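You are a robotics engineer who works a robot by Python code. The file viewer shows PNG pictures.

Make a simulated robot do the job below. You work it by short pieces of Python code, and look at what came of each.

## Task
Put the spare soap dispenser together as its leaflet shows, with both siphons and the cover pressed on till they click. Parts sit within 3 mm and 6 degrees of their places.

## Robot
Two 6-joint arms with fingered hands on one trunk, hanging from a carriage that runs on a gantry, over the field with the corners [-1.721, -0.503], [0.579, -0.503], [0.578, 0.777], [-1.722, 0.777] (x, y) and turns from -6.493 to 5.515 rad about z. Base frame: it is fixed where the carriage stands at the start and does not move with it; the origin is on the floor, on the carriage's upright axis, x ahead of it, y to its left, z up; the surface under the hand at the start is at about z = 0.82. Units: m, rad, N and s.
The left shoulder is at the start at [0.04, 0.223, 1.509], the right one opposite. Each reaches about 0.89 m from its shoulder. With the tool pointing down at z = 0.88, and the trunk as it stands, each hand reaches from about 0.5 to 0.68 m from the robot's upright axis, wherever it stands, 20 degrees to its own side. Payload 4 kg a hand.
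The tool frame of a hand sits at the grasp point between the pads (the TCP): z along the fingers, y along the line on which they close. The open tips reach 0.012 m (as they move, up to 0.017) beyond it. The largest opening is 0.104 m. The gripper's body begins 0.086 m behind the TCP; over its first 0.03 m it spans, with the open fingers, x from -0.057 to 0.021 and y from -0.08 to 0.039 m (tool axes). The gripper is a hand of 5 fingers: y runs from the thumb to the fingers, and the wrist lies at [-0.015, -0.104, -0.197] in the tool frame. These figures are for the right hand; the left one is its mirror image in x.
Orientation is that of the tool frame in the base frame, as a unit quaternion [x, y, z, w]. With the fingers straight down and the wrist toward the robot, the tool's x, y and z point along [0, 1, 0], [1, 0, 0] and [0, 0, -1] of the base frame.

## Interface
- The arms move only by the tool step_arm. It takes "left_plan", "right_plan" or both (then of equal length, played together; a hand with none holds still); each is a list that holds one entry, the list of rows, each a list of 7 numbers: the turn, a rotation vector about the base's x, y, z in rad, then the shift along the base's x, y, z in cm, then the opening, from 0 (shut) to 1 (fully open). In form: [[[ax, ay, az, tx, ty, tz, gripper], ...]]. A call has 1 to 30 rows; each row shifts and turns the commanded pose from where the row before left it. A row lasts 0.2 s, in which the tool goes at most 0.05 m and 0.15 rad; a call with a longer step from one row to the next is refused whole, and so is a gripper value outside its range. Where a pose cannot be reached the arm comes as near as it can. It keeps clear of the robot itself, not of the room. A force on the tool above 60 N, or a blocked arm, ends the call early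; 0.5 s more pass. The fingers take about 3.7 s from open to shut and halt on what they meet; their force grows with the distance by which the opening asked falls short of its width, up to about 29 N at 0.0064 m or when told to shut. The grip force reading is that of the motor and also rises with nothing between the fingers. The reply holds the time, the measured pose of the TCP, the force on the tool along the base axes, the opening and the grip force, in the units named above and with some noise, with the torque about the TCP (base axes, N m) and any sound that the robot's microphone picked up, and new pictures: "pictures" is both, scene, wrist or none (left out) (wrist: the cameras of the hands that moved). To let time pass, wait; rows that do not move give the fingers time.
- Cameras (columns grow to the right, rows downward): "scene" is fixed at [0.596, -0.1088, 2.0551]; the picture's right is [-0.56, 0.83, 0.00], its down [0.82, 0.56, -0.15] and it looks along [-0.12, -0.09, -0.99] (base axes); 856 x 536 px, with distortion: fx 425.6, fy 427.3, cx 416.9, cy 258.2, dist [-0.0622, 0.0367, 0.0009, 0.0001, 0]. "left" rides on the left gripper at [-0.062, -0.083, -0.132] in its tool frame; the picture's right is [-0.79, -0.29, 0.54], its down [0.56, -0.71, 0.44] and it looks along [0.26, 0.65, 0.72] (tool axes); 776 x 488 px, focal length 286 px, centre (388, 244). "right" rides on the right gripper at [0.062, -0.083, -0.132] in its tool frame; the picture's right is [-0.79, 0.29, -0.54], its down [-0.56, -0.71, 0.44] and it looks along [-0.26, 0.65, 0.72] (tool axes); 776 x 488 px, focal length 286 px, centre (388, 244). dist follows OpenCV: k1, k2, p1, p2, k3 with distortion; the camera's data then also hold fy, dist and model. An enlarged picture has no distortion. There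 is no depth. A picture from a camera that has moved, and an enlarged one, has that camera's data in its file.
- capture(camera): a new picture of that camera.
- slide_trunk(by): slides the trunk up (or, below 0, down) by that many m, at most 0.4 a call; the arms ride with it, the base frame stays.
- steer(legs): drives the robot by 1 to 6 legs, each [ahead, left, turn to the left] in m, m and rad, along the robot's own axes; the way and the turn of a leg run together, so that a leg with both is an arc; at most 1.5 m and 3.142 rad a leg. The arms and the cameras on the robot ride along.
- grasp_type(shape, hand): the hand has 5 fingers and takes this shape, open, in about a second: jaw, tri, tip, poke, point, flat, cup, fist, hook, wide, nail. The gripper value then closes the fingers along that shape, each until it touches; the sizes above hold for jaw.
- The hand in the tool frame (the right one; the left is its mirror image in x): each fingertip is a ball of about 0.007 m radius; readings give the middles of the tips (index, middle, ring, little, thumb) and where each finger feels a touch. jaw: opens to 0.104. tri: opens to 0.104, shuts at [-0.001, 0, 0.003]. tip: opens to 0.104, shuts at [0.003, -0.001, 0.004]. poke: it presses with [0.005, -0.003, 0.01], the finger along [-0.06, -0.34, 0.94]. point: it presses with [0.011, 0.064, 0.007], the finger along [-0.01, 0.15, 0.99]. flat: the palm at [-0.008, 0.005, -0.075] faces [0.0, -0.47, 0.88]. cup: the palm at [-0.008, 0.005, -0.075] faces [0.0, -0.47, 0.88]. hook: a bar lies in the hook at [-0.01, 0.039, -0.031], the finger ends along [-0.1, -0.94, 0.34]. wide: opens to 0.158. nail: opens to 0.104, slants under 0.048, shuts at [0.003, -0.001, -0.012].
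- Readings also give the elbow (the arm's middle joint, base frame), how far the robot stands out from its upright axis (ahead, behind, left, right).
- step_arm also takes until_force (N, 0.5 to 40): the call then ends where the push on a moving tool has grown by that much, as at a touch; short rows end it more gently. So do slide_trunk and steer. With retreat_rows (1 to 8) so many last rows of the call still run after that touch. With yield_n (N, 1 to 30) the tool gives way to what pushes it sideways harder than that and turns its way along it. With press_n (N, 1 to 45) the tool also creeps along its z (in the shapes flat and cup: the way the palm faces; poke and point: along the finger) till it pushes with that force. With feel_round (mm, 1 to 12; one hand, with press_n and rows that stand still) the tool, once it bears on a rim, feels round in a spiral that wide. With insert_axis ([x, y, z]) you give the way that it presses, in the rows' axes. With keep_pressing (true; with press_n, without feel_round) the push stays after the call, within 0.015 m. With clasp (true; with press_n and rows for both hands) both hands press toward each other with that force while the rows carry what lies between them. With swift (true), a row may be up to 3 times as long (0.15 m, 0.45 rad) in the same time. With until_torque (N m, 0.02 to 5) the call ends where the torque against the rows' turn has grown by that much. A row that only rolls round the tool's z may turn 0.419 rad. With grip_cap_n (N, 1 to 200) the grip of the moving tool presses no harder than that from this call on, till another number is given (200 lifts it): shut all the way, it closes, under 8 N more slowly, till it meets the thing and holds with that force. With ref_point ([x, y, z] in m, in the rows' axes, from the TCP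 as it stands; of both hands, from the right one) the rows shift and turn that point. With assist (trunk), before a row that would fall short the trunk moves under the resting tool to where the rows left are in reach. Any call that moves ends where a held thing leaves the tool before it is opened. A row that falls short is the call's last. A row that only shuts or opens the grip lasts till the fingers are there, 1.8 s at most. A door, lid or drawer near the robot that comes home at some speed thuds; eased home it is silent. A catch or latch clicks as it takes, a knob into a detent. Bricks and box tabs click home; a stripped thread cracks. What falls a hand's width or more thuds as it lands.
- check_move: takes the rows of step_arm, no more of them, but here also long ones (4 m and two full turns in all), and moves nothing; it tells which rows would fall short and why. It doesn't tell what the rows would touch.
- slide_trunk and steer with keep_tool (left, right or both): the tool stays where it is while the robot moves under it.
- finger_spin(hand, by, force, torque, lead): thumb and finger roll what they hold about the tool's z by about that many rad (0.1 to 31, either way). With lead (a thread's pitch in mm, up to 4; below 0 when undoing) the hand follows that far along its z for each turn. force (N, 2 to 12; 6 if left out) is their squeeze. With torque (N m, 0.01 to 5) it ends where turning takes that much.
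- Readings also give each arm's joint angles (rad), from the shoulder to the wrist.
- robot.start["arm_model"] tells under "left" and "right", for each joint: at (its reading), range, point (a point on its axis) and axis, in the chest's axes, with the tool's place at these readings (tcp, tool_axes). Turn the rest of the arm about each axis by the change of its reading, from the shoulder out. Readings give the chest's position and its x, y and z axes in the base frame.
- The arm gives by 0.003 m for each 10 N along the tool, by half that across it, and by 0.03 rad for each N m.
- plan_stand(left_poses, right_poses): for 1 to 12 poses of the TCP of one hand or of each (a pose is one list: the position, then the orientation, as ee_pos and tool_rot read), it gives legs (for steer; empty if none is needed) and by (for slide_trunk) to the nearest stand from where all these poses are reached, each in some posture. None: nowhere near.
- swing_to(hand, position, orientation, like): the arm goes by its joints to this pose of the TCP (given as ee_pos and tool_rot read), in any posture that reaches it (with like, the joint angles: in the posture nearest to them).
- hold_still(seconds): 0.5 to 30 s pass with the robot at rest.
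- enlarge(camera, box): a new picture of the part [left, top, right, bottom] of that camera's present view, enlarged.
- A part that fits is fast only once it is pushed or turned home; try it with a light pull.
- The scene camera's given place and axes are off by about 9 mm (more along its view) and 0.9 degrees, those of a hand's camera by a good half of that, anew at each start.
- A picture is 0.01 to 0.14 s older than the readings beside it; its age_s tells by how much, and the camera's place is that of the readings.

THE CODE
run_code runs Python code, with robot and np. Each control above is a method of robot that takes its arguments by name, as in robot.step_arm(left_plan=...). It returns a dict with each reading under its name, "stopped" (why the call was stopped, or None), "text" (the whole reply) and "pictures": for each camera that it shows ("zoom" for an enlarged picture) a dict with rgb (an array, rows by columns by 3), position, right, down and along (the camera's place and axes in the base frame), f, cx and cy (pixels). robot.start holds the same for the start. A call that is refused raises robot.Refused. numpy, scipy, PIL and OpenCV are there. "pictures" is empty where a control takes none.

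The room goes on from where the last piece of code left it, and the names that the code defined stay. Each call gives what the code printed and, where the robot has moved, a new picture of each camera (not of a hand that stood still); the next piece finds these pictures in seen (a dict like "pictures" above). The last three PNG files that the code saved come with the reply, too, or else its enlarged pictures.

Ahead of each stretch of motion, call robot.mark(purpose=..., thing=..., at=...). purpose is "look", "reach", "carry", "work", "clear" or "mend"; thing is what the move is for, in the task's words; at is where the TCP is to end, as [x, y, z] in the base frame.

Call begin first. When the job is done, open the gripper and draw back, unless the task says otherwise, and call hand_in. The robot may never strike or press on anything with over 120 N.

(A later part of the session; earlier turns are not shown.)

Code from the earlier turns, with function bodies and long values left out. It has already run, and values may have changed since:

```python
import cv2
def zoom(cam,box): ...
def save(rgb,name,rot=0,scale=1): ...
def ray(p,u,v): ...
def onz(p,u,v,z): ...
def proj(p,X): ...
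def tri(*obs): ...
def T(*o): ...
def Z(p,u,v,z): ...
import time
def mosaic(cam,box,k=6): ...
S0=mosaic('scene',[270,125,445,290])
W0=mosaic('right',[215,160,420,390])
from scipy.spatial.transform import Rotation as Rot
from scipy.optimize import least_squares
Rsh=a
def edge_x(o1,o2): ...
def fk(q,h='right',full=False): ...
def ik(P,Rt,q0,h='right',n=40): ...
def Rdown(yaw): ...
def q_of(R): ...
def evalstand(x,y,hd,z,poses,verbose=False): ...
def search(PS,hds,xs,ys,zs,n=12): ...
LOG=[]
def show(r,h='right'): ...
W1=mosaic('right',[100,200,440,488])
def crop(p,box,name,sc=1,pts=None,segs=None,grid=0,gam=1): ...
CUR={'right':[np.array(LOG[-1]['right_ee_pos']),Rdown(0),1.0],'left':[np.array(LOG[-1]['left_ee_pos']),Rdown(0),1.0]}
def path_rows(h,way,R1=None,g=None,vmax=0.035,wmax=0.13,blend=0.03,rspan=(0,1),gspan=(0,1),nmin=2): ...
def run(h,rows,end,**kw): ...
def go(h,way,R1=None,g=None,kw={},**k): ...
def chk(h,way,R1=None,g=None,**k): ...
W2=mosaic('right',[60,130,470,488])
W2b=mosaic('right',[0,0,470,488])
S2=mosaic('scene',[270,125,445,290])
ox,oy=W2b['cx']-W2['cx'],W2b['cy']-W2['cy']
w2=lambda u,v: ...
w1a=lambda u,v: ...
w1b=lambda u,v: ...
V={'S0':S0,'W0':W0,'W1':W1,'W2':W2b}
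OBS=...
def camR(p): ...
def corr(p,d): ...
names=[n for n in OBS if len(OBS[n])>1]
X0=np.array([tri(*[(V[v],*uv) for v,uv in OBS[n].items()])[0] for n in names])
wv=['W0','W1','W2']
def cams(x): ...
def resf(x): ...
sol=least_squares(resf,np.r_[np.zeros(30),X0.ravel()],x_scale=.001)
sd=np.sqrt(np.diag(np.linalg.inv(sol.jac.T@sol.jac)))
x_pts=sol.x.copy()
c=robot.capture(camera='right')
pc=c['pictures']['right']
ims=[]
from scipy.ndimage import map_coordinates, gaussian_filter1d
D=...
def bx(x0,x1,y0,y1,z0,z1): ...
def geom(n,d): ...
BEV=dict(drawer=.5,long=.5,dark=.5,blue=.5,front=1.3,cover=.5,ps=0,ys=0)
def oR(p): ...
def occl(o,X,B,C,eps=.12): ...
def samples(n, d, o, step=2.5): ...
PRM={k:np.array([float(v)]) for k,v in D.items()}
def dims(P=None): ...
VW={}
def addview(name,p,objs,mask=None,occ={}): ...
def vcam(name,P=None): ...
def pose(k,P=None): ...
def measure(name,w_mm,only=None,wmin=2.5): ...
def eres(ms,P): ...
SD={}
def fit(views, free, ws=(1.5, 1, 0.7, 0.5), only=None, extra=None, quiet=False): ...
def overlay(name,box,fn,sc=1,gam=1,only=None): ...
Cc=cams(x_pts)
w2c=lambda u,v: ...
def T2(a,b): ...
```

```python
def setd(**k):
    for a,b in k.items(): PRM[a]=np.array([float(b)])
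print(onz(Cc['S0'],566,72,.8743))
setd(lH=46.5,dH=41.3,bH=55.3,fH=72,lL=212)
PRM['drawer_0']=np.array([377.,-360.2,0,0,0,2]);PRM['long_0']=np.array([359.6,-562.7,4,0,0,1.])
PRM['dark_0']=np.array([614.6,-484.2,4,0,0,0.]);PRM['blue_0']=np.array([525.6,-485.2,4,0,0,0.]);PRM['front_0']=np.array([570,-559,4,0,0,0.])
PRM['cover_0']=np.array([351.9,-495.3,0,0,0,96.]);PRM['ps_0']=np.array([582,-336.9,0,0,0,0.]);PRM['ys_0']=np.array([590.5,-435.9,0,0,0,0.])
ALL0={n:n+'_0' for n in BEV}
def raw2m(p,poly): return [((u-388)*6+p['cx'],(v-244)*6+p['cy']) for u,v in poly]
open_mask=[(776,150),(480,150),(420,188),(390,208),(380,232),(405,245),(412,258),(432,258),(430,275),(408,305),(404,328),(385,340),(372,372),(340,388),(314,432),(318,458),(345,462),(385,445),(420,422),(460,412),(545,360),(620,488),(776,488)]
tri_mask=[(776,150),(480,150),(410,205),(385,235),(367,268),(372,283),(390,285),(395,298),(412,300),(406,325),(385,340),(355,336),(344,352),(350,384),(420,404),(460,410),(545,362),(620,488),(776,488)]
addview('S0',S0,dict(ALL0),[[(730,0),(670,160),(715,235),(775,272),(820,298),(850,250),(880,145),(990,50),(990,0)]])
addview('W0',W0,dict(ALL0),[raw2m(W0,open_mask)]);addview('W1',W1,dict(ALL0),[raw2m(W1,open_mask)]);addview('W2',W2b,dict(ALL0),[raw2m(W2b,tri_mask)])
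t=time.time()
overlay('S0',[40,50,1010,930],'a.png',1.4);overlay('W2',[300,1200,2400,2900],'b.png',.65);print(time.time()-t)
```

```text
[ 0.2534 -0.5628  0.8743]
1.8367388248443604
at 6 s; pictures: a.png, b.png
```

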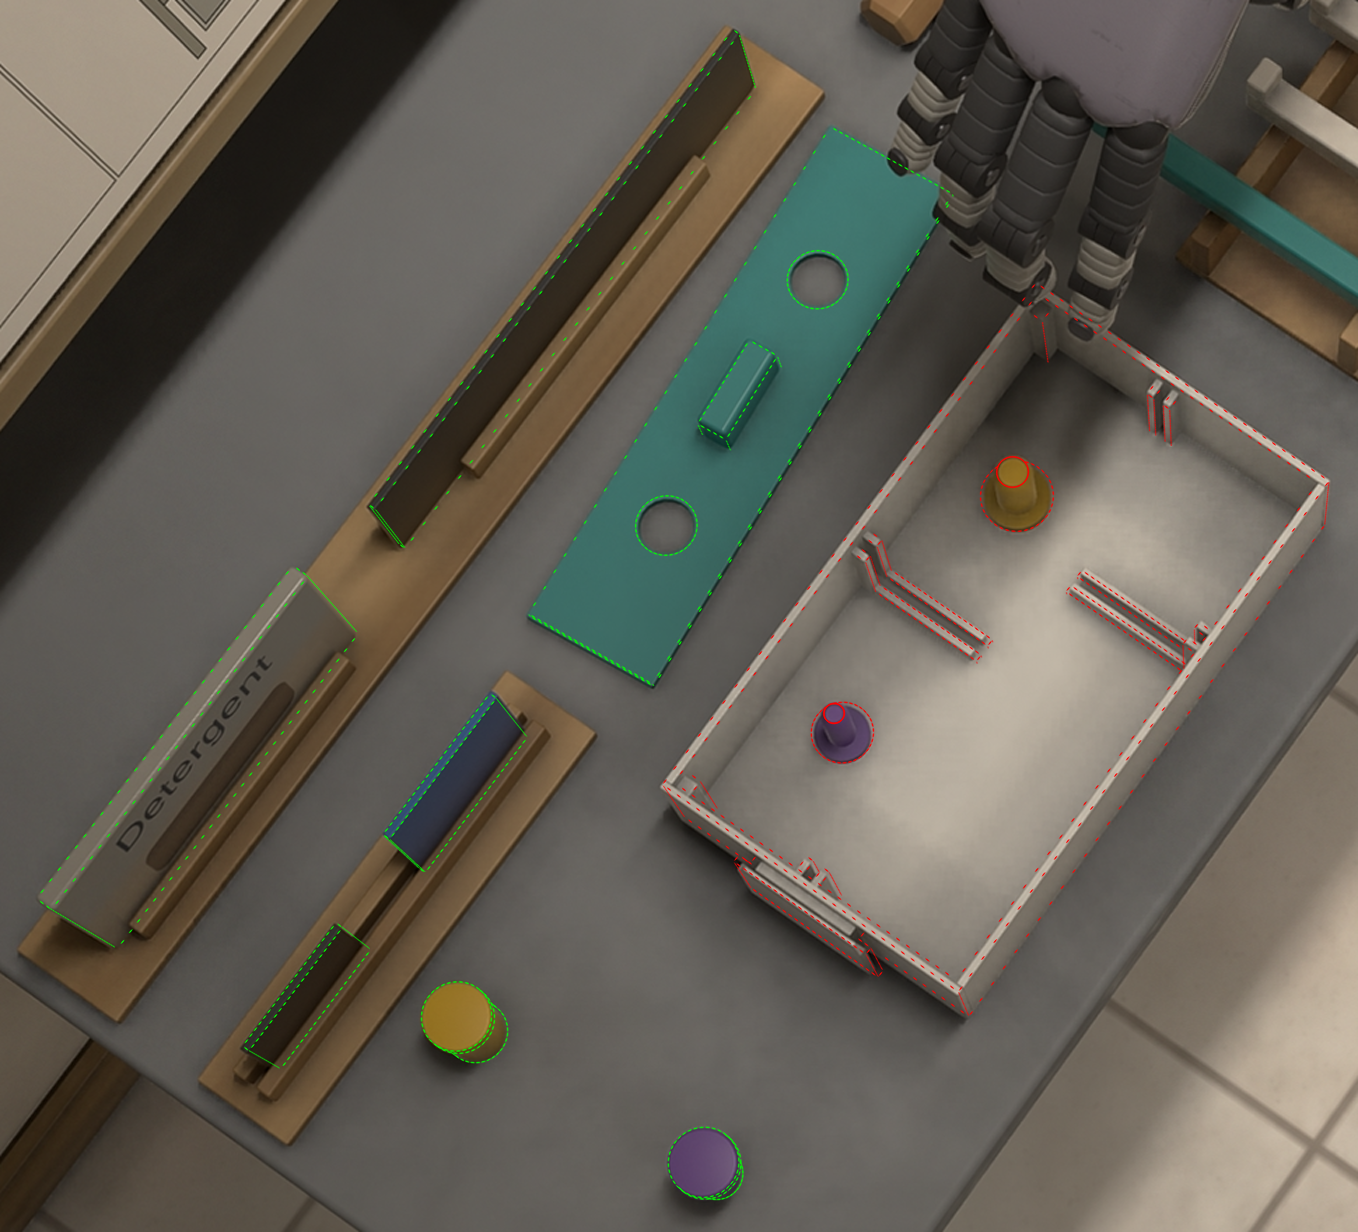

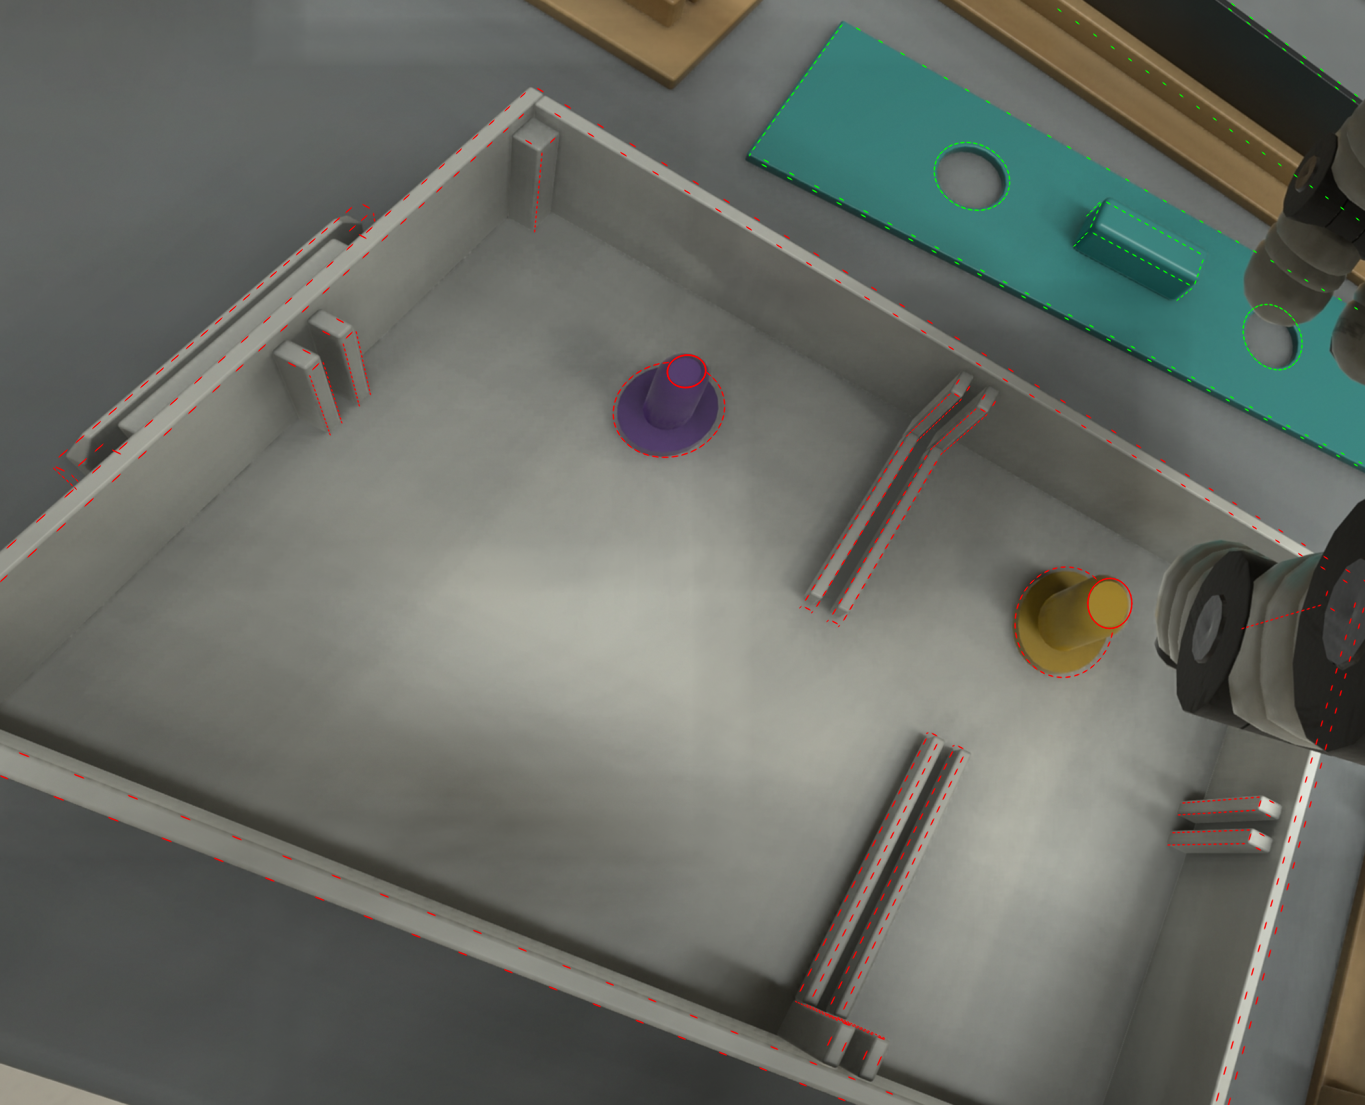

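```python
setd(hw=26,nw=20,de=-10.5,be=3,pcr=10.5,ycr=12.5,psr=8.5)
for i,v in enumerate(wv): PRM['v_'+v]=x_pts[12+6*i:18+6*i]*1000
VS=(0,[1,1,1,.5,.5,.5])
def freeall(views):
    F={k:2.0 for k in D}
    F.update(c_scene=(0,[12]*3+[9]*3),c_right=(0,[7]*3+[4]*3),zt=(821,3),fl=0)
    for v in views:
        if VW[v]['p']['cam']!='scene':F['v_'+v]=VS
    for n in('drawer','cover'):F[n+'_0']=[5,5,0,0,0,30]
    for n in('ps','ys'):F[n+'_0']=[5,5,0,0,0,0]
    for n in('long','dark','blue','front'):F[n+'_0']=[5,5,0,60,0,30]
    return F
t=time.time();vs=['S0','W0','W1','W2']
fit(vs,freeall(vs),ws=(1.8,1.5,1,.8,.6,.5));print(time.time()-t)
def rep(keys):
    for k in keys: print(k,PRM[k].round(2),'+-',SD.get(k,np.zeros(1)).round(2))
print({k:round(v,1) for k,v in dims().items()})
rep(['zt','c_scene','c_right','v_W0','v_W1','v_W2']+list(ALL0.values()))
overlay('W2',[100,40,1900,1400],'a.png',.75);overlay('W1',[1000,0,2040,1200],'b.png',1)
```

```text
S0/drawer n=921 0.07mm; S0/long n=104 0.03mm; S0/dark n=65 0.05mm; S0/blue n=102 0.08mm; S0/front n=112 0.19mm; S0/cover n=255 0.13mm; S0/ps n=68 0.24mm; S0/ys n=79 0.10mm; W0/drawer n=823 0.06mm; W0/blue n=7 0.05mm; W0/cover n=119 0.04mm; W0/ps n=102 0.04mm; W1/drawer n=651 0.07mm; W1/long n=19 0.01mm; W1/dark n=35 0.05mm; W1/blue n=65 0.07mm; W1/cover n=46 0.04mm; W1/ps n=99 0.06mm; W1/ys n=103 0.04mm; W2/drawer n=796 0.07mm; W2/long n=55 0.02mm; W2/dark n=75 0.03mm; W2/blue n=101 0.05mm; W2/front n=99 0.09mm; W2/cover n=219 0.04mm; W2/ys n=103 0.05mm
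5.8606836795806885
{'L': 220.3, 'W': 125.1, 'H': 49.9, 't': 3.0, 'fl': 3.0, 'ly': -4.0, 'lg': 3.9, 'rt': 2.9, 'rd': 6.1, 'lh': 44.7, 'dx': -0.0, 'dg': 3.9, 'dh': 44.8, 'de': -11.0, 'bx': -40.1, 'bg': 3.8, 'bh': 45.1, 'be': 3.2, 'rh': 11.8, 'px': 53.1, 'py': -32.6, 'yx': -53.1, 'yy': -32.6, 'ph': 35.0, 'pr': 3.0, 'yr': 5.0, 'pcr': 10.4, 'ycr': 12.3, 'ch': 5.3, 'nk': 4.0, 'nw': 20.0, 'hd': 3.0, 'hw': 26.1, 'ty': 0.0, 'th': 42.9, 'nh': 46.0, 'cp': 6.1, 'cph': 44.9, 'lL': 213.4, 'lH': 47.5, 'lT': 3.2, 'dL': 52.9, 'dH': 41.7, 'dT': 3.1, 'bL': 61.0, 'bH': 57.6, 'bT': 3.1, 'fL': 139.7, 'fH': 73.5, 'fT': 7.2, 'cL': 212.4, 'cW': 52.7, 'cT': 3.7, 'hL': 34.7, 'hW': 11.3, 'hH': 20.2, 'cx': 53.0, 'cr': 10.1, 'cy': 0.1, 'psR': 11.8, 'psr': 8.3, 'psH': 33.8, 'psc': 4.7, 'ysR': 11.9, 'ysr': 10.5, 'ysH': 33.3, 'ysc': 4.6}
zt [821.7] +- [2.38]
c_scene [  2.54  -8.1  -15.39  -3.53   7.03  -4.5 ] +- [0.64 0.87 3.47 1.65 1.16 3.76]
c_right [ 2.21  0.89 -2.21  3.71 -2.82  7.18] +- [1.99 1.65 2.58 1.32 1.15 1.77]
v_W0 [ 0.42 -0.96 -0.04 -0.65  0.14  0.83] +- [0.63 0.64 0.61 0.39 0.38 0.36]
v_W1 [ 0.07 -0.25  0.28  0.13  0.22 -0.05] +- [0.63 0.66 0.61 0.39 0.39 0.33]
v_W2 [-0.45  1.22 -0.29  0.58 -0.4  -0.67] +- [0.66 0.66 0.63 0.44 0.46 0.41]
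drawer_0 [ 376.37 -360.35    0.      0.      0.      2.3 ] +- [0.46 0.47 0.   0.   0.   3.51]
long_0 [ 358.99 -562.91    4.     -8.63    0.      1.89] +- [0.74 0.72 0.   8.06 0.   3.61]
dark_0 [ 614.32 -484.3     4.      1.45    0.     -1.23] +- [0.93 1.1  0.   3.65 0.   4.01]
blue_0 [ 524.18 -484.46    4.      3.11    0.     -1.31] +- [0.74 0.83 0.   2.35 0.   3.83]
front_0 [ 569.47 -558.83    4.     -2.52    0.      4.22] +- [0.96 1.06 0.   3.78 0.   3.76]
cover_0 [ 350.97 -495.12    0.      0.      0.     96.11] +- [0.56 0.52 0.   0.   0.   3.53]
ps_0 [ 580.99 -337.21    0.      0.      0.      0.  ] +- [0.83 0.98 0.   0.   0.   0.  ]
ys_0 [ 589.55 -435.85    0.      0.      0.      0.  ] +- [0.83 1.   0.   0.   0.   0.  ]
at 6 s; pictures: a.png, b.png
```

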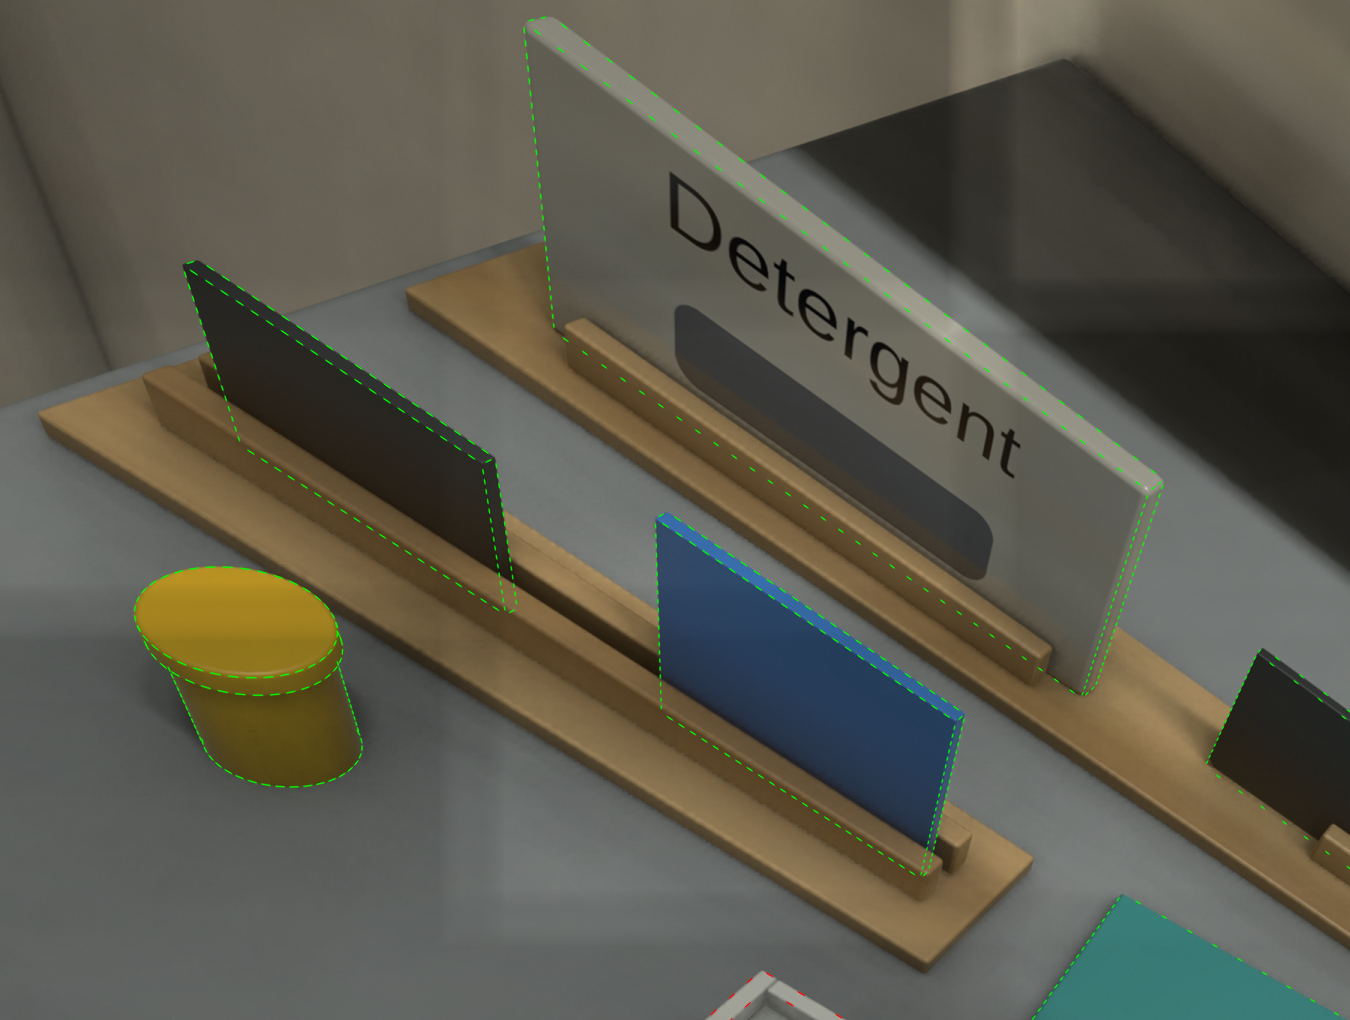

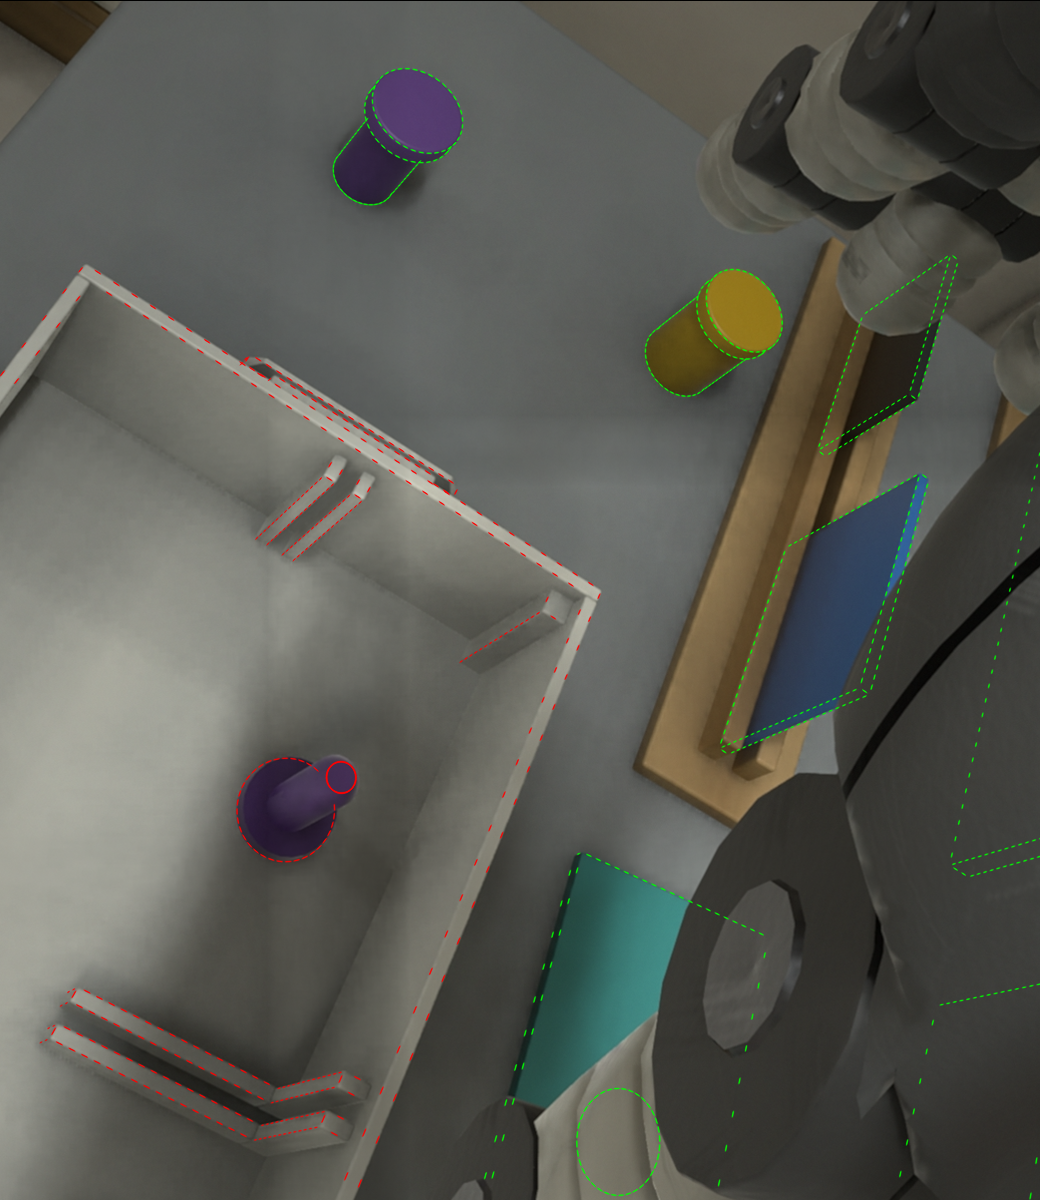

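```python
PR3=[('right',[.359,-.563,.863],-90),('right',[.359,-.563,.915],-90),('right',[.376,-.364,.93],-90),('right',[.614,-.484,.858],-90),('right',[.376,-.393,.93],0),('right',[.376,-.393,.857],0),('right',[.524,-.484,.87],-90),('right',[.336,-.332,.94],0),('right',[.581,-.337,.85],-90),('right',[.59,-.436,.85],-90),('right',[.323,-.393,.92],-90)]
for z in (1.509,1.479,1.459):
    print(z,evalstand(.1234,0,0,z,PR3,True))
save(np.zeros((8,8,3)),'a.png')
```

```text
right [0.359, -0.563, 0.863] -90 [-0.37  0.44  0.    1.37 -0.26 -1.08  1.85] 0.0 0.78 0.124 elbow [ 0.08 -0.37  1.21]
right [0.359, -0.563, 0.915] -90 [-0.47  0.54  0.    1.6  -0.16 -1.23  1.86] 0.0 0.69 0.124 elbow [ 0.06 -0.4   1.23]
right [0.376, -0.364, 0.93] -90 [-0.4  -0.04  0.    1.77 -0.7  -1.41  1.68] 0.0 0.36 0.132 elbow [ 0.06 -0.21  1.18]
right [0.614, -0.484, 0.858] -90 [ 0.52  0.17  0.    0.39 -0.62 -0.95  1.87] 0.0 0.35 0.035 elbow [ 0.36 -0.28  1.23]
right [0.376, -0.393, 0.93] 0 [-0.73  0.49  0.    1.93  0.18 -0.54  0.33] 0.0 0.43 0.101 elbow [-0.02 -0.39  1.26]
right [0.376, -0.393, 0.857] 0 [-0.59  0.36  0.    1.66  0.29 -0.42  0.08] 0.0001 0.56 0.079 elbow [ 0.01 -0.35  1.22]
right [0.524, -0.484, 0.87] -90 [ 0.1   0.21  0.    1.06 -0.48 -1.19  1.74] 0.0001 0.61 0.107 elbow [ 0.23 -0.29  1.18]
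right [0.336, -0.332, 0.94] 0 [-0.82  0.28  0.    2.06  0.05 -0.58  0.24] 0.0 0.33 0.116 elbow [-0.06 -0.32  1.26]
right [0.581, -0.337, 0.85] -90 [ 0.28 -0.06  0.    0.78 -0.77 -1.2   1.93] 0.0001 0.34 0.082 elbow [ 0.29 -0.2   1.19]
right [0.59, -0.436, 0.85] -90 [ 0.36  0.1   0.    0.66 -0.63 -1.09  1.86] 0.0 0.5 0.067 elbow [ 0.31 -0.26  1.2 ]
right [0.323, -0.393, 0.92] -90 [-0.55  0.06  0.    1.82 -0.62 -1.34  1.77] 0.0 0.46 0.128 elbow [ 0.01 -0.24  1.2 ]
1.509 (np.float64(0.3284738909377699), np.float64(0.034925769195873584))
right [0.359, -0.563, 0.863] -90 [-0.43  0.5   0.    1.51 -0.2  -1.17  1.85] 0.0 0.73 0.129 elbow [ 0.07 -0.39  1.19]
right [0.359, -0.563, 0.915] -90 [-0.52  0.61  0.    1.72 -0.1  -1.31  1.89] 0.0 0.63 0.11 elbow [ 0.05 -0.42  1.22]
right [0.376, -0.364, 0.93] -90 [-0.41 -0.05  0.    1.88 -0.69 -1.48  1.62] 0.0 0.35 0.129 elbow [ 0.05 -0.21  1.15]
right [0.614, -0.484, 0.858] -90 [ 0.42  0.18  0.    0.68 -0.54 -1.12  1.75] 0.0 0.58 0.068 elbow [ 0.33 -0.28  1.18]
right [0.376, -0.393, 0.93] 0 [-0.79  0.57  0.    2.02  0.14 -0.57  0.45] 0.0001 0.37 0.089 elbow [-0.02 -0.41  1.25]
right [0.376, -0.393, 0.857] 0 [-0.65  0.41  0.    1.78  0.24 -0.48  0.18] 0.0 0.51 0.09 elbow [-0.   -0.36  1.21]
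right [0.524, -0.484, 0.87] -90 [ 0.07  0.22  0.    1.21 -0.44 -1.29  1.68] 0.0 0.62 0.12 elbow [ 0.22 -0.3   1.15]
right [0.336, -0.332, 0.94] 0 [-0.87  0.33  0.    2.16  0.03 -0.64  0.31] 0.0 0.28 0.096 elbow [-0.07 -0.33  1.25]
right [0.581, -0.337, 0.85] -90 [ 0.24 -0.07  0.    0.95 -0.75 -1.3   1.84] 0.0 0.33 0.1 elbow [ 0.27 -0.2   1.15]
right [0.59, -0.436, 0.85] -90 [ 0.3   0.1   0.    0.86 -0.59 -1.2   1.77] 0.0 0.51 0.089 elbow [ 0.29 -0.26  1.16]
right [0.323, -0.393, 0.92] -90 [-0.57  0.06  0.    1.93 -0.6  -1.42  1.72] 0.0 0.46 0.124 elbow [ 0.   -0.24  1.17]
1.479 (np.float64(0.28202689971921135), np.float64(0.06755763079679233))
right [0.359, -0.563, 0.863] -90 [-0.46  0.53  0.    1.59 -0.16 -1.23  1.86] 0.0 0.69 0.125 elbow [ 0.06 -0.4   1.18]
right [0.359, -0.563, 0.915] -90 [-0.56  0.67  0.    1.8  -0.05 -1.36  1.92] 0.0 0.59 0.097 elbow [ 0.05 -0.44  1.21]
right [0.376, -0.364, 0.93] -90 [-0.41 -0.05  0.    1.94 -0.69 -1.53  1.58] 0.0 0.35 0.125 elbow [ 0.05 -0.21  1.13]
right [0.614, -0.484, 0.858] -90 [ 0.38  0.19  0.    0.81 -0.51 -1.2   1.69] 0.0 0.59 0.082 elbow [ 0.32 -0.29  1.16]
right [0.376, -0.393, 0.93] 0 [-0.83  0.64  0.    2.08  0.1  -0.59  0.55] 0.0 0.32 0.073 elbow [-0.02 -0.43  1.25]
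right [0.376, -0.393, 0.857] 0 [-0.68  0.45  0.    1.85  0.21 -0.51  0.25] 0.0 0.47 0.097 elbow [-0.01 -0.37  1.2 ]
right [0.524, -0.484, 0.87] -90 [ 0.05  0.24  0.    1.29 -0.42 -1.36  1.65] 0.0 0.64 0.127 elbow [ 0.21 -0.3   1.13]
right [0.336, -0.332, 0.94] 0 [-0.9   0.37  0.    2.22  0.01 -0.67  0.36] 0.0 0.25 0.082 elbow [-0.07 -0.35  1.24]
right [0.581, -0.337, 0.85] -90 [ 0.22 -0.08  0.    1.05 -0.74 -1.36  1.78] 0.0 0.33 0.11 elbow [ 0.27 -0.2   1.13]
right [0.59, -0.436, 0.85] -90 [ 0.27  0.11  0.    0.97 -0.57 -1.27  1.72] 0.0 0.51 0.1 elbow [ 0.28 -0.26  1.14]
right [0.323, -0.393, 0.92] -90 [-0.58  0.07  0.    2.   -0.59 -1.47  1.68] 0.0 0.47 0.119 elbow [ 0.   -0.25  1.16]
1.459 (np.float64(0.2505562643852898), np.float64(0.07327941458301687))
at 6 s; pictures: a.png
```

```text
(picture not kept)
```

```python
print('ledge',edge_x((vcam('S0'),0,403),(corr(Rsh,PRM['c_right']/1000),335,440)))
robot.mark(purpose='reach',thing='long dividing wall',at=[0.360,-0.5627,0.863])
r=robot.slide_trunk(by=-0.03);show(r);CUR['right'][0]=CUR['right'][0]+[0,0,-.03]
r=go('right',[[0.360,-0.5627,0.905],[0.360,-0.5627,0.863]],None,0.17,blend=0.02,vmax=0.03);print(r['right_fingertips'],r['chest position'])
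def wshot(name,objs,box=[0,0,470,488],mask=None,cam='right',occ={}):
    p=mosaic(cam,box);p['rd']=LOG[-1]
    addview(name,p,dict(objs),[raw2m(p,m) for m in (mask or [])],occ);return p
def sshot(name,objs,mask=None,box=[270,125,445,290],occ={}):
    p=mosaic('scene',box);addview(name,p,dict(objs),mask,occ);return p
W3=wshot('W3',ALL0)
overlay('W3',[0,0,3000,3000],'a.png',.4)
```

```text
ledge (array([ 0.5535, -0.6117,  1.0246]), array([ 0.2544, -0.6117,  1.0246]))
t 6.7 stopped: None | ee_pos=[0.351, -0.3853, 0.9547] tool_rot=[1.0, 0.002, 0.001, 0.0] force=[-0.4, 0.2, -0.5] torque=[0.03, -0.01, -0.02] grip_width=0.0303 finger_force=0.2
t 8.8 stopped: None | ee_pos=[0.3594, -0.562, 0.862] tool_rot=[1.0, 0.002, 0.0, -0.001] force=[0.5, 0.1, -0.2] torque=[-0.01, -0.01, 0.0] grip_width=0.0172 finger_force=0.0
    right joints allow a turn about the tool's z of [1.745, -1.222]
   >> ["right joints allow a turn about the tool's z of: [1.745, -1.222]"]
[[0.0069, 0.0161, 0.0049], [-0.0097, 0.0163, 0.0045], [-0.0258, -0.0067, -0.0543], [-0.0416, -0.01, -0.0622], [-0.0005, -0.0169, 0.0028]] [0.1228, -0.0007, 1.4794]
at 9 s; pictures: scene, right, left, a.png
```

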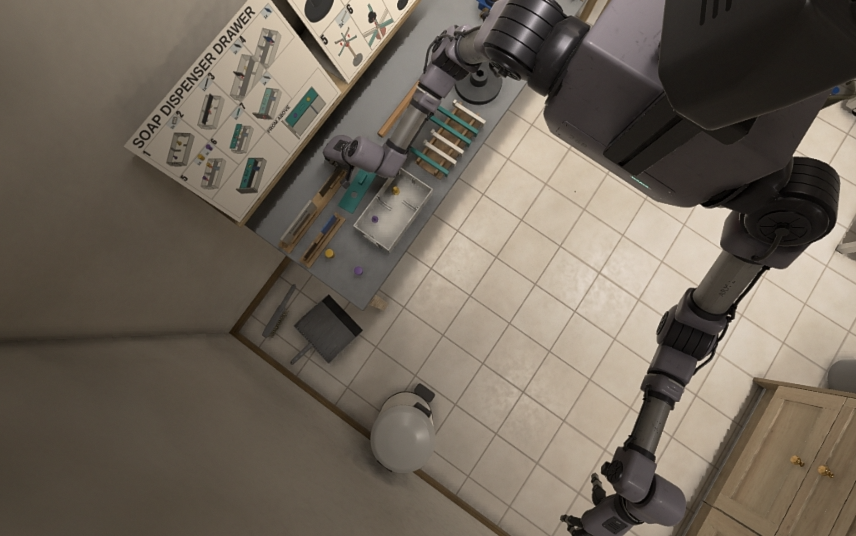

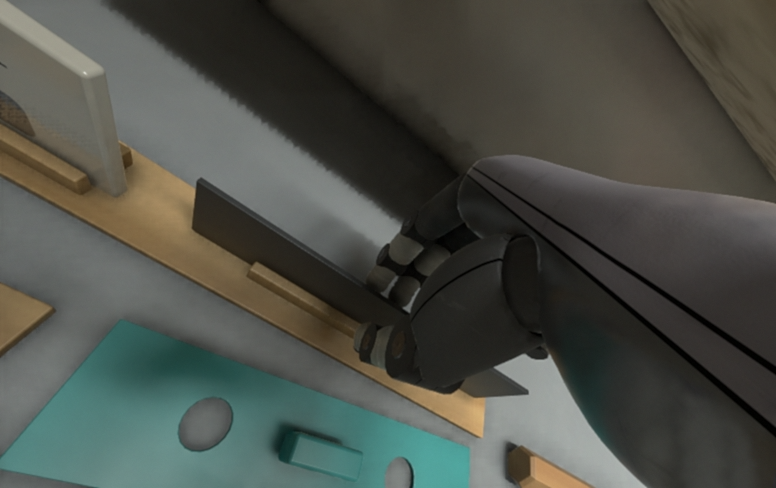

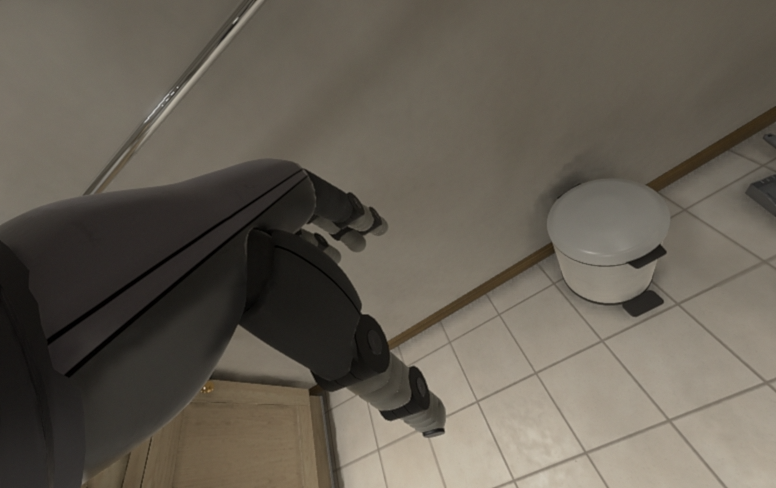

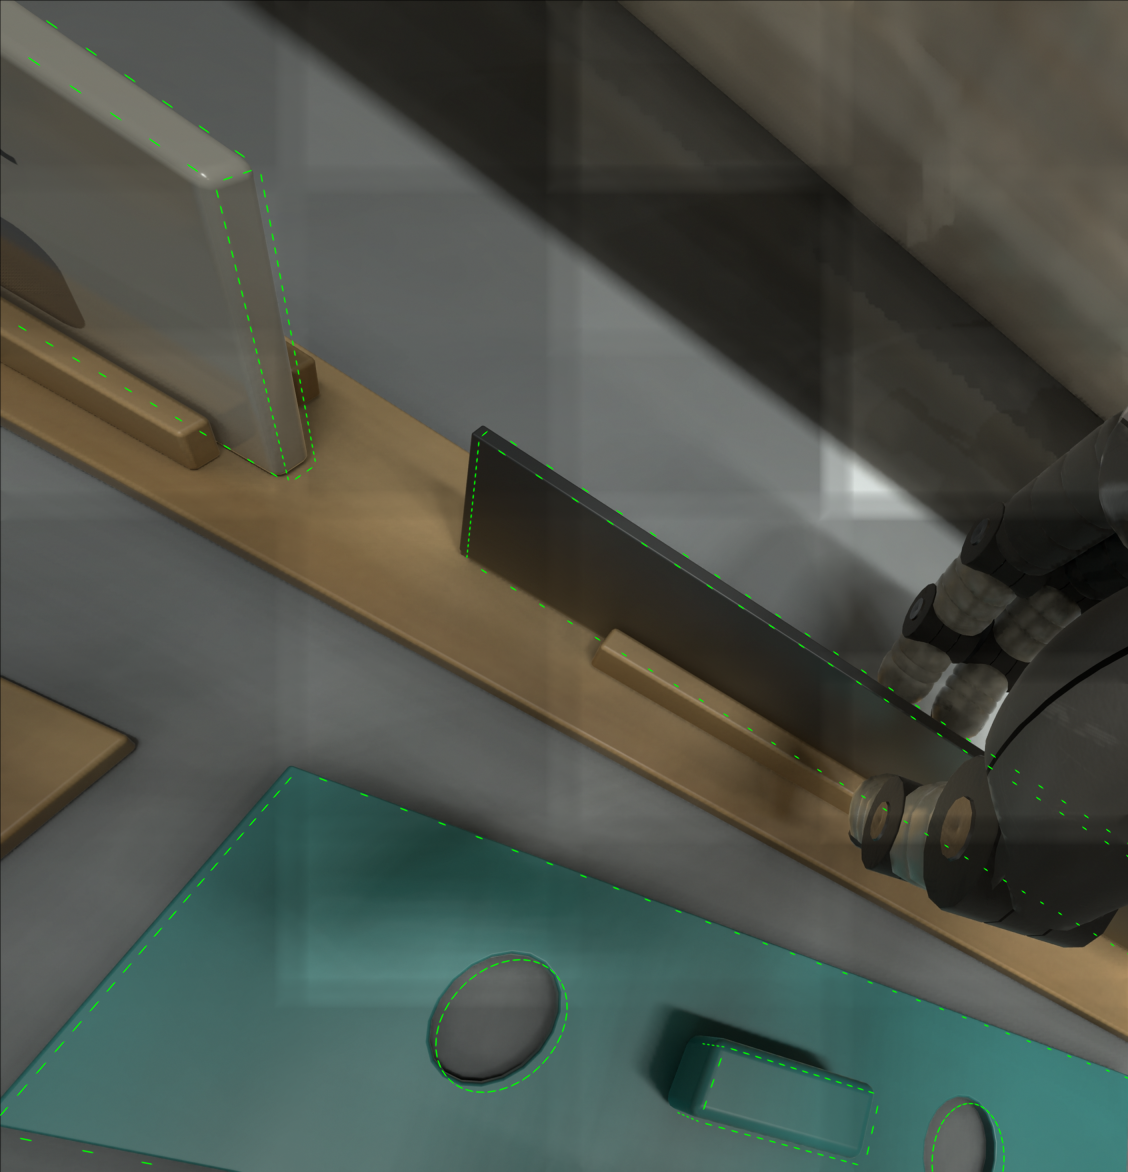

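```python
_zoom0=zoom
_raw={}
def zoom(cam,box):
    p=_zoom0(cam,box)
    if cam in _raw:
        l,t,r,b=[int(v) for v in box];ref=_raw[cam][t:b,l:r].reshape(-1,3).mean(0);g=(ref+2)/(p['rgb'].reshape(-1,3).mean(0)+2)
        p=dict(p);p['rgb']=(p['rgb']*g*1.25).clip(0,255)
    return p
_mos0=mosaic
def mosaic(cam,box,k=6):
    _raw[cam]=robot.capture(camera=cam)['pictures'][cam]['rgb']
    try: return _mos0(cam,box,k)
    finally: _raw.clear()
shut_mask=[(776,150),(480,150),(410,205),(378,245),(358,285),(350,320),(352,362),(385,378),(430,396),(462,394),(468,381),(522,360),(545,364),(620,488),(776,488)]
W3=wshot('W3',{n:n+'_0' for n in('long','front','cover')},[0,0,560,488],[shut_mask])
fit(['W3'],{'v_W3':(0,[3,3,3,2,2,2])},ws=(2.5,1.5,1))
vs=['S0','W0','W1','W2','W3']
fit(vs,freeall(vs),ws=(1,.8,.6,.5))
print({k:round(v,1) for k,v in dims().items()})
rep(['zt','c_scene','c_right']+['v_'+v for v in vs[1:]]+list(ALL0.values()))
overlay('W3',[0,0,3400,3000],'a.png',.36)
```

```text
W3/long n=62 0.09mm; W3/front n=34 0.08mm; W3/cover n=159 0.30mm
S0/drawer n=922 0.07mm; S0/long n=104 0.03mm; S0/dark n=65 0.05mm; S0/blue n=102 0.08mm; S0/front n=112 0.21mm; S0/cover n=260 0.13mm; S0/ps n=68 0.23mm; S0/ys n=79 0.09mm; W0/drawer n=823 0.06mm; W0/blue n=7 0.04mm; W0/cover n=122 0.05mm; W0/ps n=101 0.04mm; W1/drawer n=653 0.07mm; W1/long n=19 0.03mm; W1/dark n=35 0.05mm; W1/blue n=65 0.07mm; W1/cover n=48 0.05mm; W1/ps n=99 0.06mm; W1/ys n=103 0.04mm; W2/drawer n=794 0.07mm; W2/long n=55 0.07mm; W2/dark n=75 0.03mm; W2/blue n=101 0.05mm; W2/front n=96 0.11mm; W2/cover n=224 0.05mm; W2/ys n=103 0.05mm; W3/long n=62 0.03mm; W3/front n=31 0.02mm; W3/cover n=163 0.09mm
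{'L': 221.2, 'W': 125.6, 'H': 50.1, 't': 3.0, 'fl': 3.0, 'ly': -4.1, 'lg': 3.9, 'rt': 2.9, 'rd': 6.1, 'lh': 44.9, 'dx': -0.0, 'dg': 3.9, 'dh': 45.0, 'de': -11.0, 'bx': -40.2, 'bg': 3.8, 'bh': 45.3, 'be': 3.2, 'rh': 11.9, 'px': 53.3, 'py': -32.7, 'yx': -53.3, 'yy': -32.7, 'ph': 35.2, 'pr': 3.0, 'yr': 5.0, 'pcr': 10.4, 'ycr': 12.4, 'ch': 5.4, 'nk': 4.0, 'nw': 20.1, 'hd': 3.0, 'hw': 26.2, 'ty': 0.0, 'th': 43.1, 'nh': 46.3, 'cp': 6.1, 'cph': 45.1, 'lL': 214.2, 'lH': 47.8, 'lT': 3.2, 'dL': 53.2, 'dH': 42.0, 'dT': 3.1, 'bL': 61.3, 'bH': 57.9, 'bT': 3.2, 'fL': 140.2, 'fH': 73.9, 'fT': 7.1, 'cL': 213.4, 'cW': 52.9, 'cT': 3.7, 'hL': 34.7, 'hW': 11.8, 'hH': 20.4, 'cx': 53.3, 'cr': 10.2, 'cy': 0.0, 'psR': 11.9, 'psr': 8.3, 'psH': 33.9, 'psc': 4.8, 'ysR': 11.9, 'ysr': 10.6, 'ysH': 33.4, 'ysc': 4.6}
zt [820.88] +- [2.34]
c_scene [  3.2   -8.87 -19.06  -1.76   8.45  -8.68] +- [0.63 0.79 2.57 1.47 1.08 3.13]
c_right [ 4.06 -0.32 -5.16  4.12 -2.7   6.45] +- [1.52 1.27 1.93 1.3  1.11 1.72]
v_W0 [ 0.48 -1.37  0.08 -0.58  0.46  0.7 ] +- [0.6  0.6  0.56 0.37 0.36 0.35]
v_W1 [ 0.18 -0.63  0.32 -0.04 -0.05  0.05] +- [0.6  0.61 0.56 0.37 0.37 0.31]
v_W2 [-0.11  0.97 -0.1   0.11 -0.46 -0.55] +- [0.61 0.6  0.55 0.38 0.38 0.33]
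v_W3 [-0.46  1.03 -0.4   0.58  0.01 -0.09] +- [0.81 0.68 0.63 0.39 0.37 0.42]
drawer_0 [ 376.58 -360.27    0.      0.      0.      6.12] +- [0.45 0.44 0.   0.   0.   2.6 ]
long_0 [ 359.91 -563.32    4.     -1.2     0.      6.16] +- [0.5  0.49 0.   3.43 0.   2.66]
dark_0 [ 615.94 -483.81    4.      1.11    0.      2.57] +- [0.72 0.92 0.   3.64 0.   3.26]
blue_0 [ 525.45 -484.32    4.      2.61    0.      2.56] +- [0.58 0.71 0.   2.33 0.   3.01]
front_0 [ 571.17 -558.59    4.     -0.7     0.      7.28] +- [0.71 0.85 0.   2.41 0.   2.87]
cover_0 [ 351.56 -495.69    0.      0.      0.     99.85] +- [0.41 0.41 0.   0.   0.   2.63]
ps_0 [ 581.93 -336.25    0.      0.      0.      0.  ] +- [0.71 0.85 0.   0.   0.   0.  ]
ys_0 [ 590.9  -435.25    0.      0.      0.      0.  ] +- [0.67 0.85 0.   0.   0.   0.  ]
at 9 s; pictures: a.png
```

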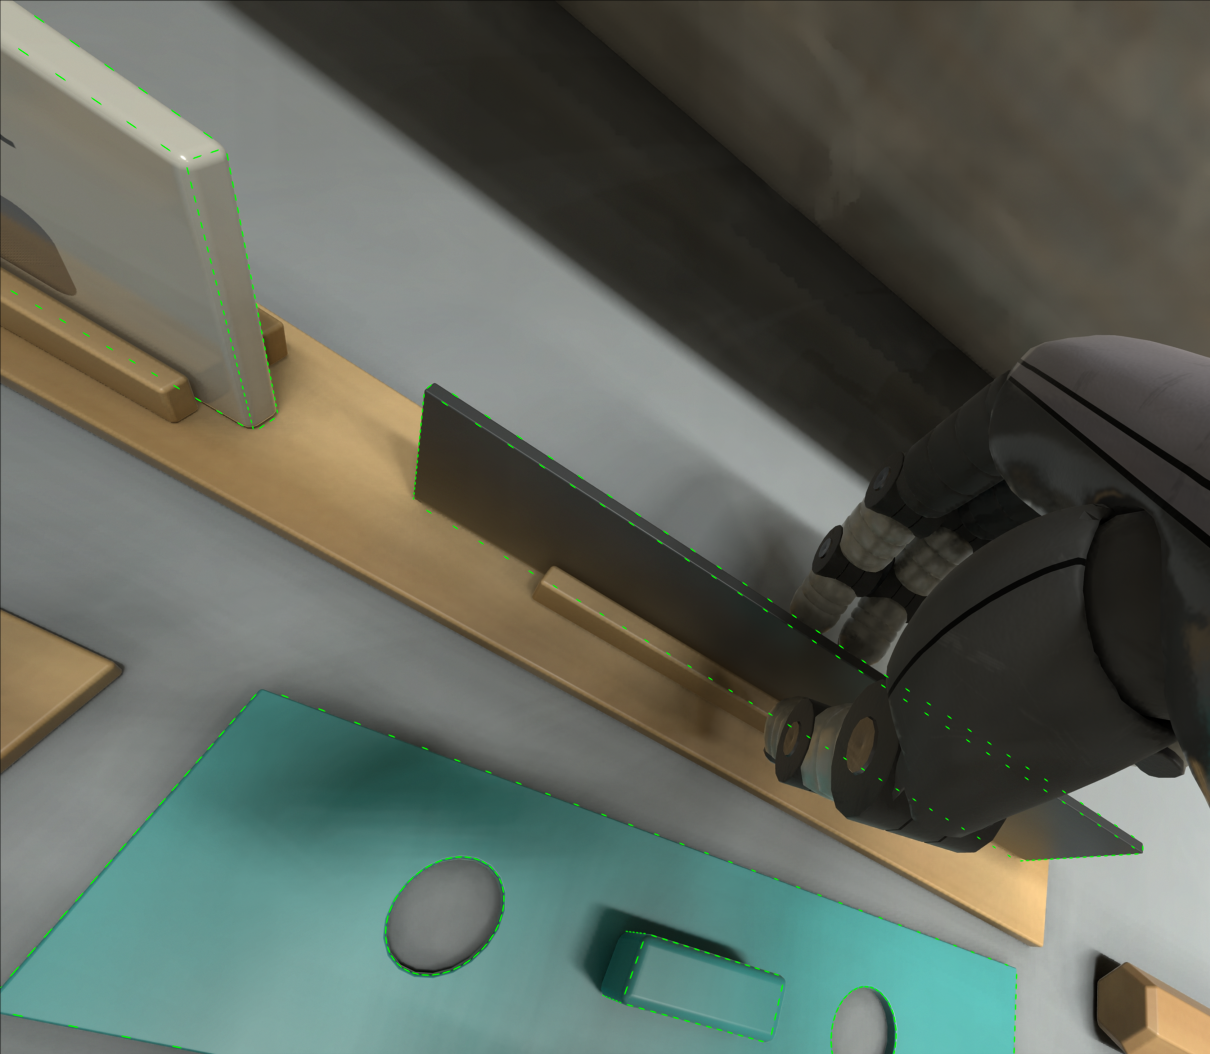

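```python
_fa=freeall
def freeall(views):
    F=_fa(views);F['L']=(220.1,.02);return F
fit(vs,freeall(vs),ws=(.6,.5),quiet=True)
print({k:round(v,1) for k,v in dims().items()})
rep(['zt','c_scene','c_right']+['v_'+v for v in vs[1:]]+list(ALL0.values()))
def rows_(h,rows,**kw):
    P,R,g=CUR[h];P=P.copy()
    for r in rows: P=P+np.array(r[3:6])/100;R=Rot.from_rotvec(r[:3]).as_matrix()@R
    return run(h,[[float(x) for x in r] for r in rows],[P,R,rows[-1][6]],**kw)
r=rows_('right',[[0,0,0,0.03,-0.05,0,0.1],[0,0,0,0,0,0,0]],grip_cap_n=15);print(r['right_fingertips'])
PRM['long_1']=PRM['long_0'].copy()
W4=wshot('W4',dict(long='long_1',front='front_0',cover='cover_0'),[0,0,560,488],[shut_mask])
fit(['W4'],{'v_W4':(0,[3,3,3,2,2,2]),'long_1':[2,2,2,80,20,20]},ws=(2.5,1.5,1,.6))
rep(['v_W4','long_1'])
overlay('W4',[900,900,3400,2700],'a.png',.45)
```

```text
{'L': 220.1, 'W': 125.0, 'H': 49.9, 't': 3.0, 'fl': 3.0, 'ly': -4.0, 'lg': 3.9, 'rt': 2.9, 'rd': 6.0, 'lh': 44.7, 'dx': -0.0, 'dg': 3.9, 'dh': 44.8, 'de': -11.0, 'bx': -40.0, 'bg': 3.8, 'bh': 45.1, 'be': 3.2, 'rh': 11.9, 'px': 53.1, 'py': -32.6, 'yx': -53.0, 'yy': -32.5, 'ph': 35.0, 'pr': 3.0, 'yr': 5.0, 'pcr': 10.4, 'ycr': 12.3, 'ch': 5.4, 'nk': 4.0, 'nw': 20.0, 'hd': 3.0, 'hw': 26.0, 'ty': 0.0, 'th': 42.9, 'nh': 46.1, 'cp': 6.1, 'cph': 44.9, 'lL': 213.2, 'lH': 47.6, 'lT': 3.2, 'dL': 52.9, 'dH': 41.7, 'dT': 3.1, 'bL': 61.0, 'bH': 57.7, 'bT': 3.1, 'fL': 139.6, 'fH': 73.5, 'fT': 7.1, 'cL': 212.4, 'cW': 52.6, 'cT': 3.7, 'hL': 34.5, 'hW': 11.8, 'hH': 20.3, 'cx': 53.0, 'cr': 10.1, 'cy': 0.0, 'psR': 11.8, 'psr': 8.3, 'psH': 33.8, 'psc': 4.7, 'ysR': 11.9, 'ysr': 10.5, 'ysH': 33.3, 'ysc': 4.6}
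zt [821.71] +- [2.32]
c_scene [  3.15  -9.   -19.49  -1.98   7.01  -3.24] +- [0.63 0.79 2.58 1.46 0.94 2.33]
c_right [ 4.13 -0.58 -5.49  4.36 -2.27  7.15] +- [1.53 1.28 1.94 1.3  1.1  1.7 ]
v_W0 [ 0.5  -1.4   0.13 -0.58  0.37  1.13] +- [0.6  0.6  0.56 0.37 0.36 0.31]
v_W1 [ 0.18 -0.68  0.38 -0.25  0.26  0.1 ] +- [0.6  0.61 0.56 0.36 0.35 0.31]
v_W2 [ 0.02  1.07 -0.11  0.2  -0.72 -0.32] +- [0.61 0.6  0.55 0.38 0.36 0.32]
v_W3 [-0.62  1.   -0.52  0.71  0.05 -0.81] +- [0.8  0.68 0.63 0.38 0.37 0.32]
drawer_0 [ 376.16 -360.61    0.      0.      0.      6.53] +- [0.41 0.42 0.   0.   0.   2.61]
long_0 [ 359.66 -562.7     4.     -1.07    0.      6.62] +- [0.48 0.43 0.   3.45 0.   2.67]
dark_0 [ 614.42 -483.46    4.      1.11    0.      3.01] +- [0.39 0.92 0.   3.65 0.   3.27]
blue_0 [ 524.36 -484.      4.      2.62    0.      2.98] +- [0.38 0.71 0.   2.34 0.   3.02]
front_0 [ 569.89 -557.9     4.     -0.61    0.      7.76] +- [0.48 0.82 0.   2.42 0.   2.88]
cover_0 [ 351.32 -495.4     0.      0.      0.    100.29] +- [0.39 0.4  0.   0.   0.   2.64]
ps_0 [ 580.51 -336.63    0.      0.      0.      0.  ] +- [0.46 0.83 0.   0.   0.   0.  ]
ys_0 [ 589.47 -435.15    0.      0.      0.      0.  ] +- [0.37 0.85 0.   0.   0.   0.  ]
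t 10.7 stopped: None | ee_pos=[0.3594, -0.5622, 0.8623] tool_rot=[1.0, 0.002, 0.001, 0.0] force=[0.2, -0.4, -0.9] torque=[-0.05, 0.03, 0.04] grip_width=0.0015 finger_force=14.4
    right_touch [[0.0053, 0.0021, 0.0036], [-0.0098, 0.0008, 0.0028], None, None, [0.0, -0.0018, 0.0031]]
    right joints allow a turn about the tool's z of [1.745, -1.222]
   >> ["right joints allow a turn about the tool's z of: [1.745, -1.222]"]
[[0.0057, 0.006, 0.0038], [-0.0099, 0.0051, 0.0024], [-0.0262, -0.0079, -0.0596], [-0.0422, -0.0101, -0.0657], [0.0005, -0.0072, 0.0018]]
W4/long n=80 0.06mm; W4/front n=31 0.03mm; W4/cover n=162 0.09mm
v_W4 [-0.42  0.73 -0.04  0.17  0.19 -0.39] +- [1.19 0.73 0.64 0.1  0.2  0.13]
long_1 [ 359.65 -561.92    4.98   15.58  -11.78    3.2 ] +- [0.14 0.12 0.26 2.69 3.88 2.31]
at 11 s; pictures: scene, right, a.png
```

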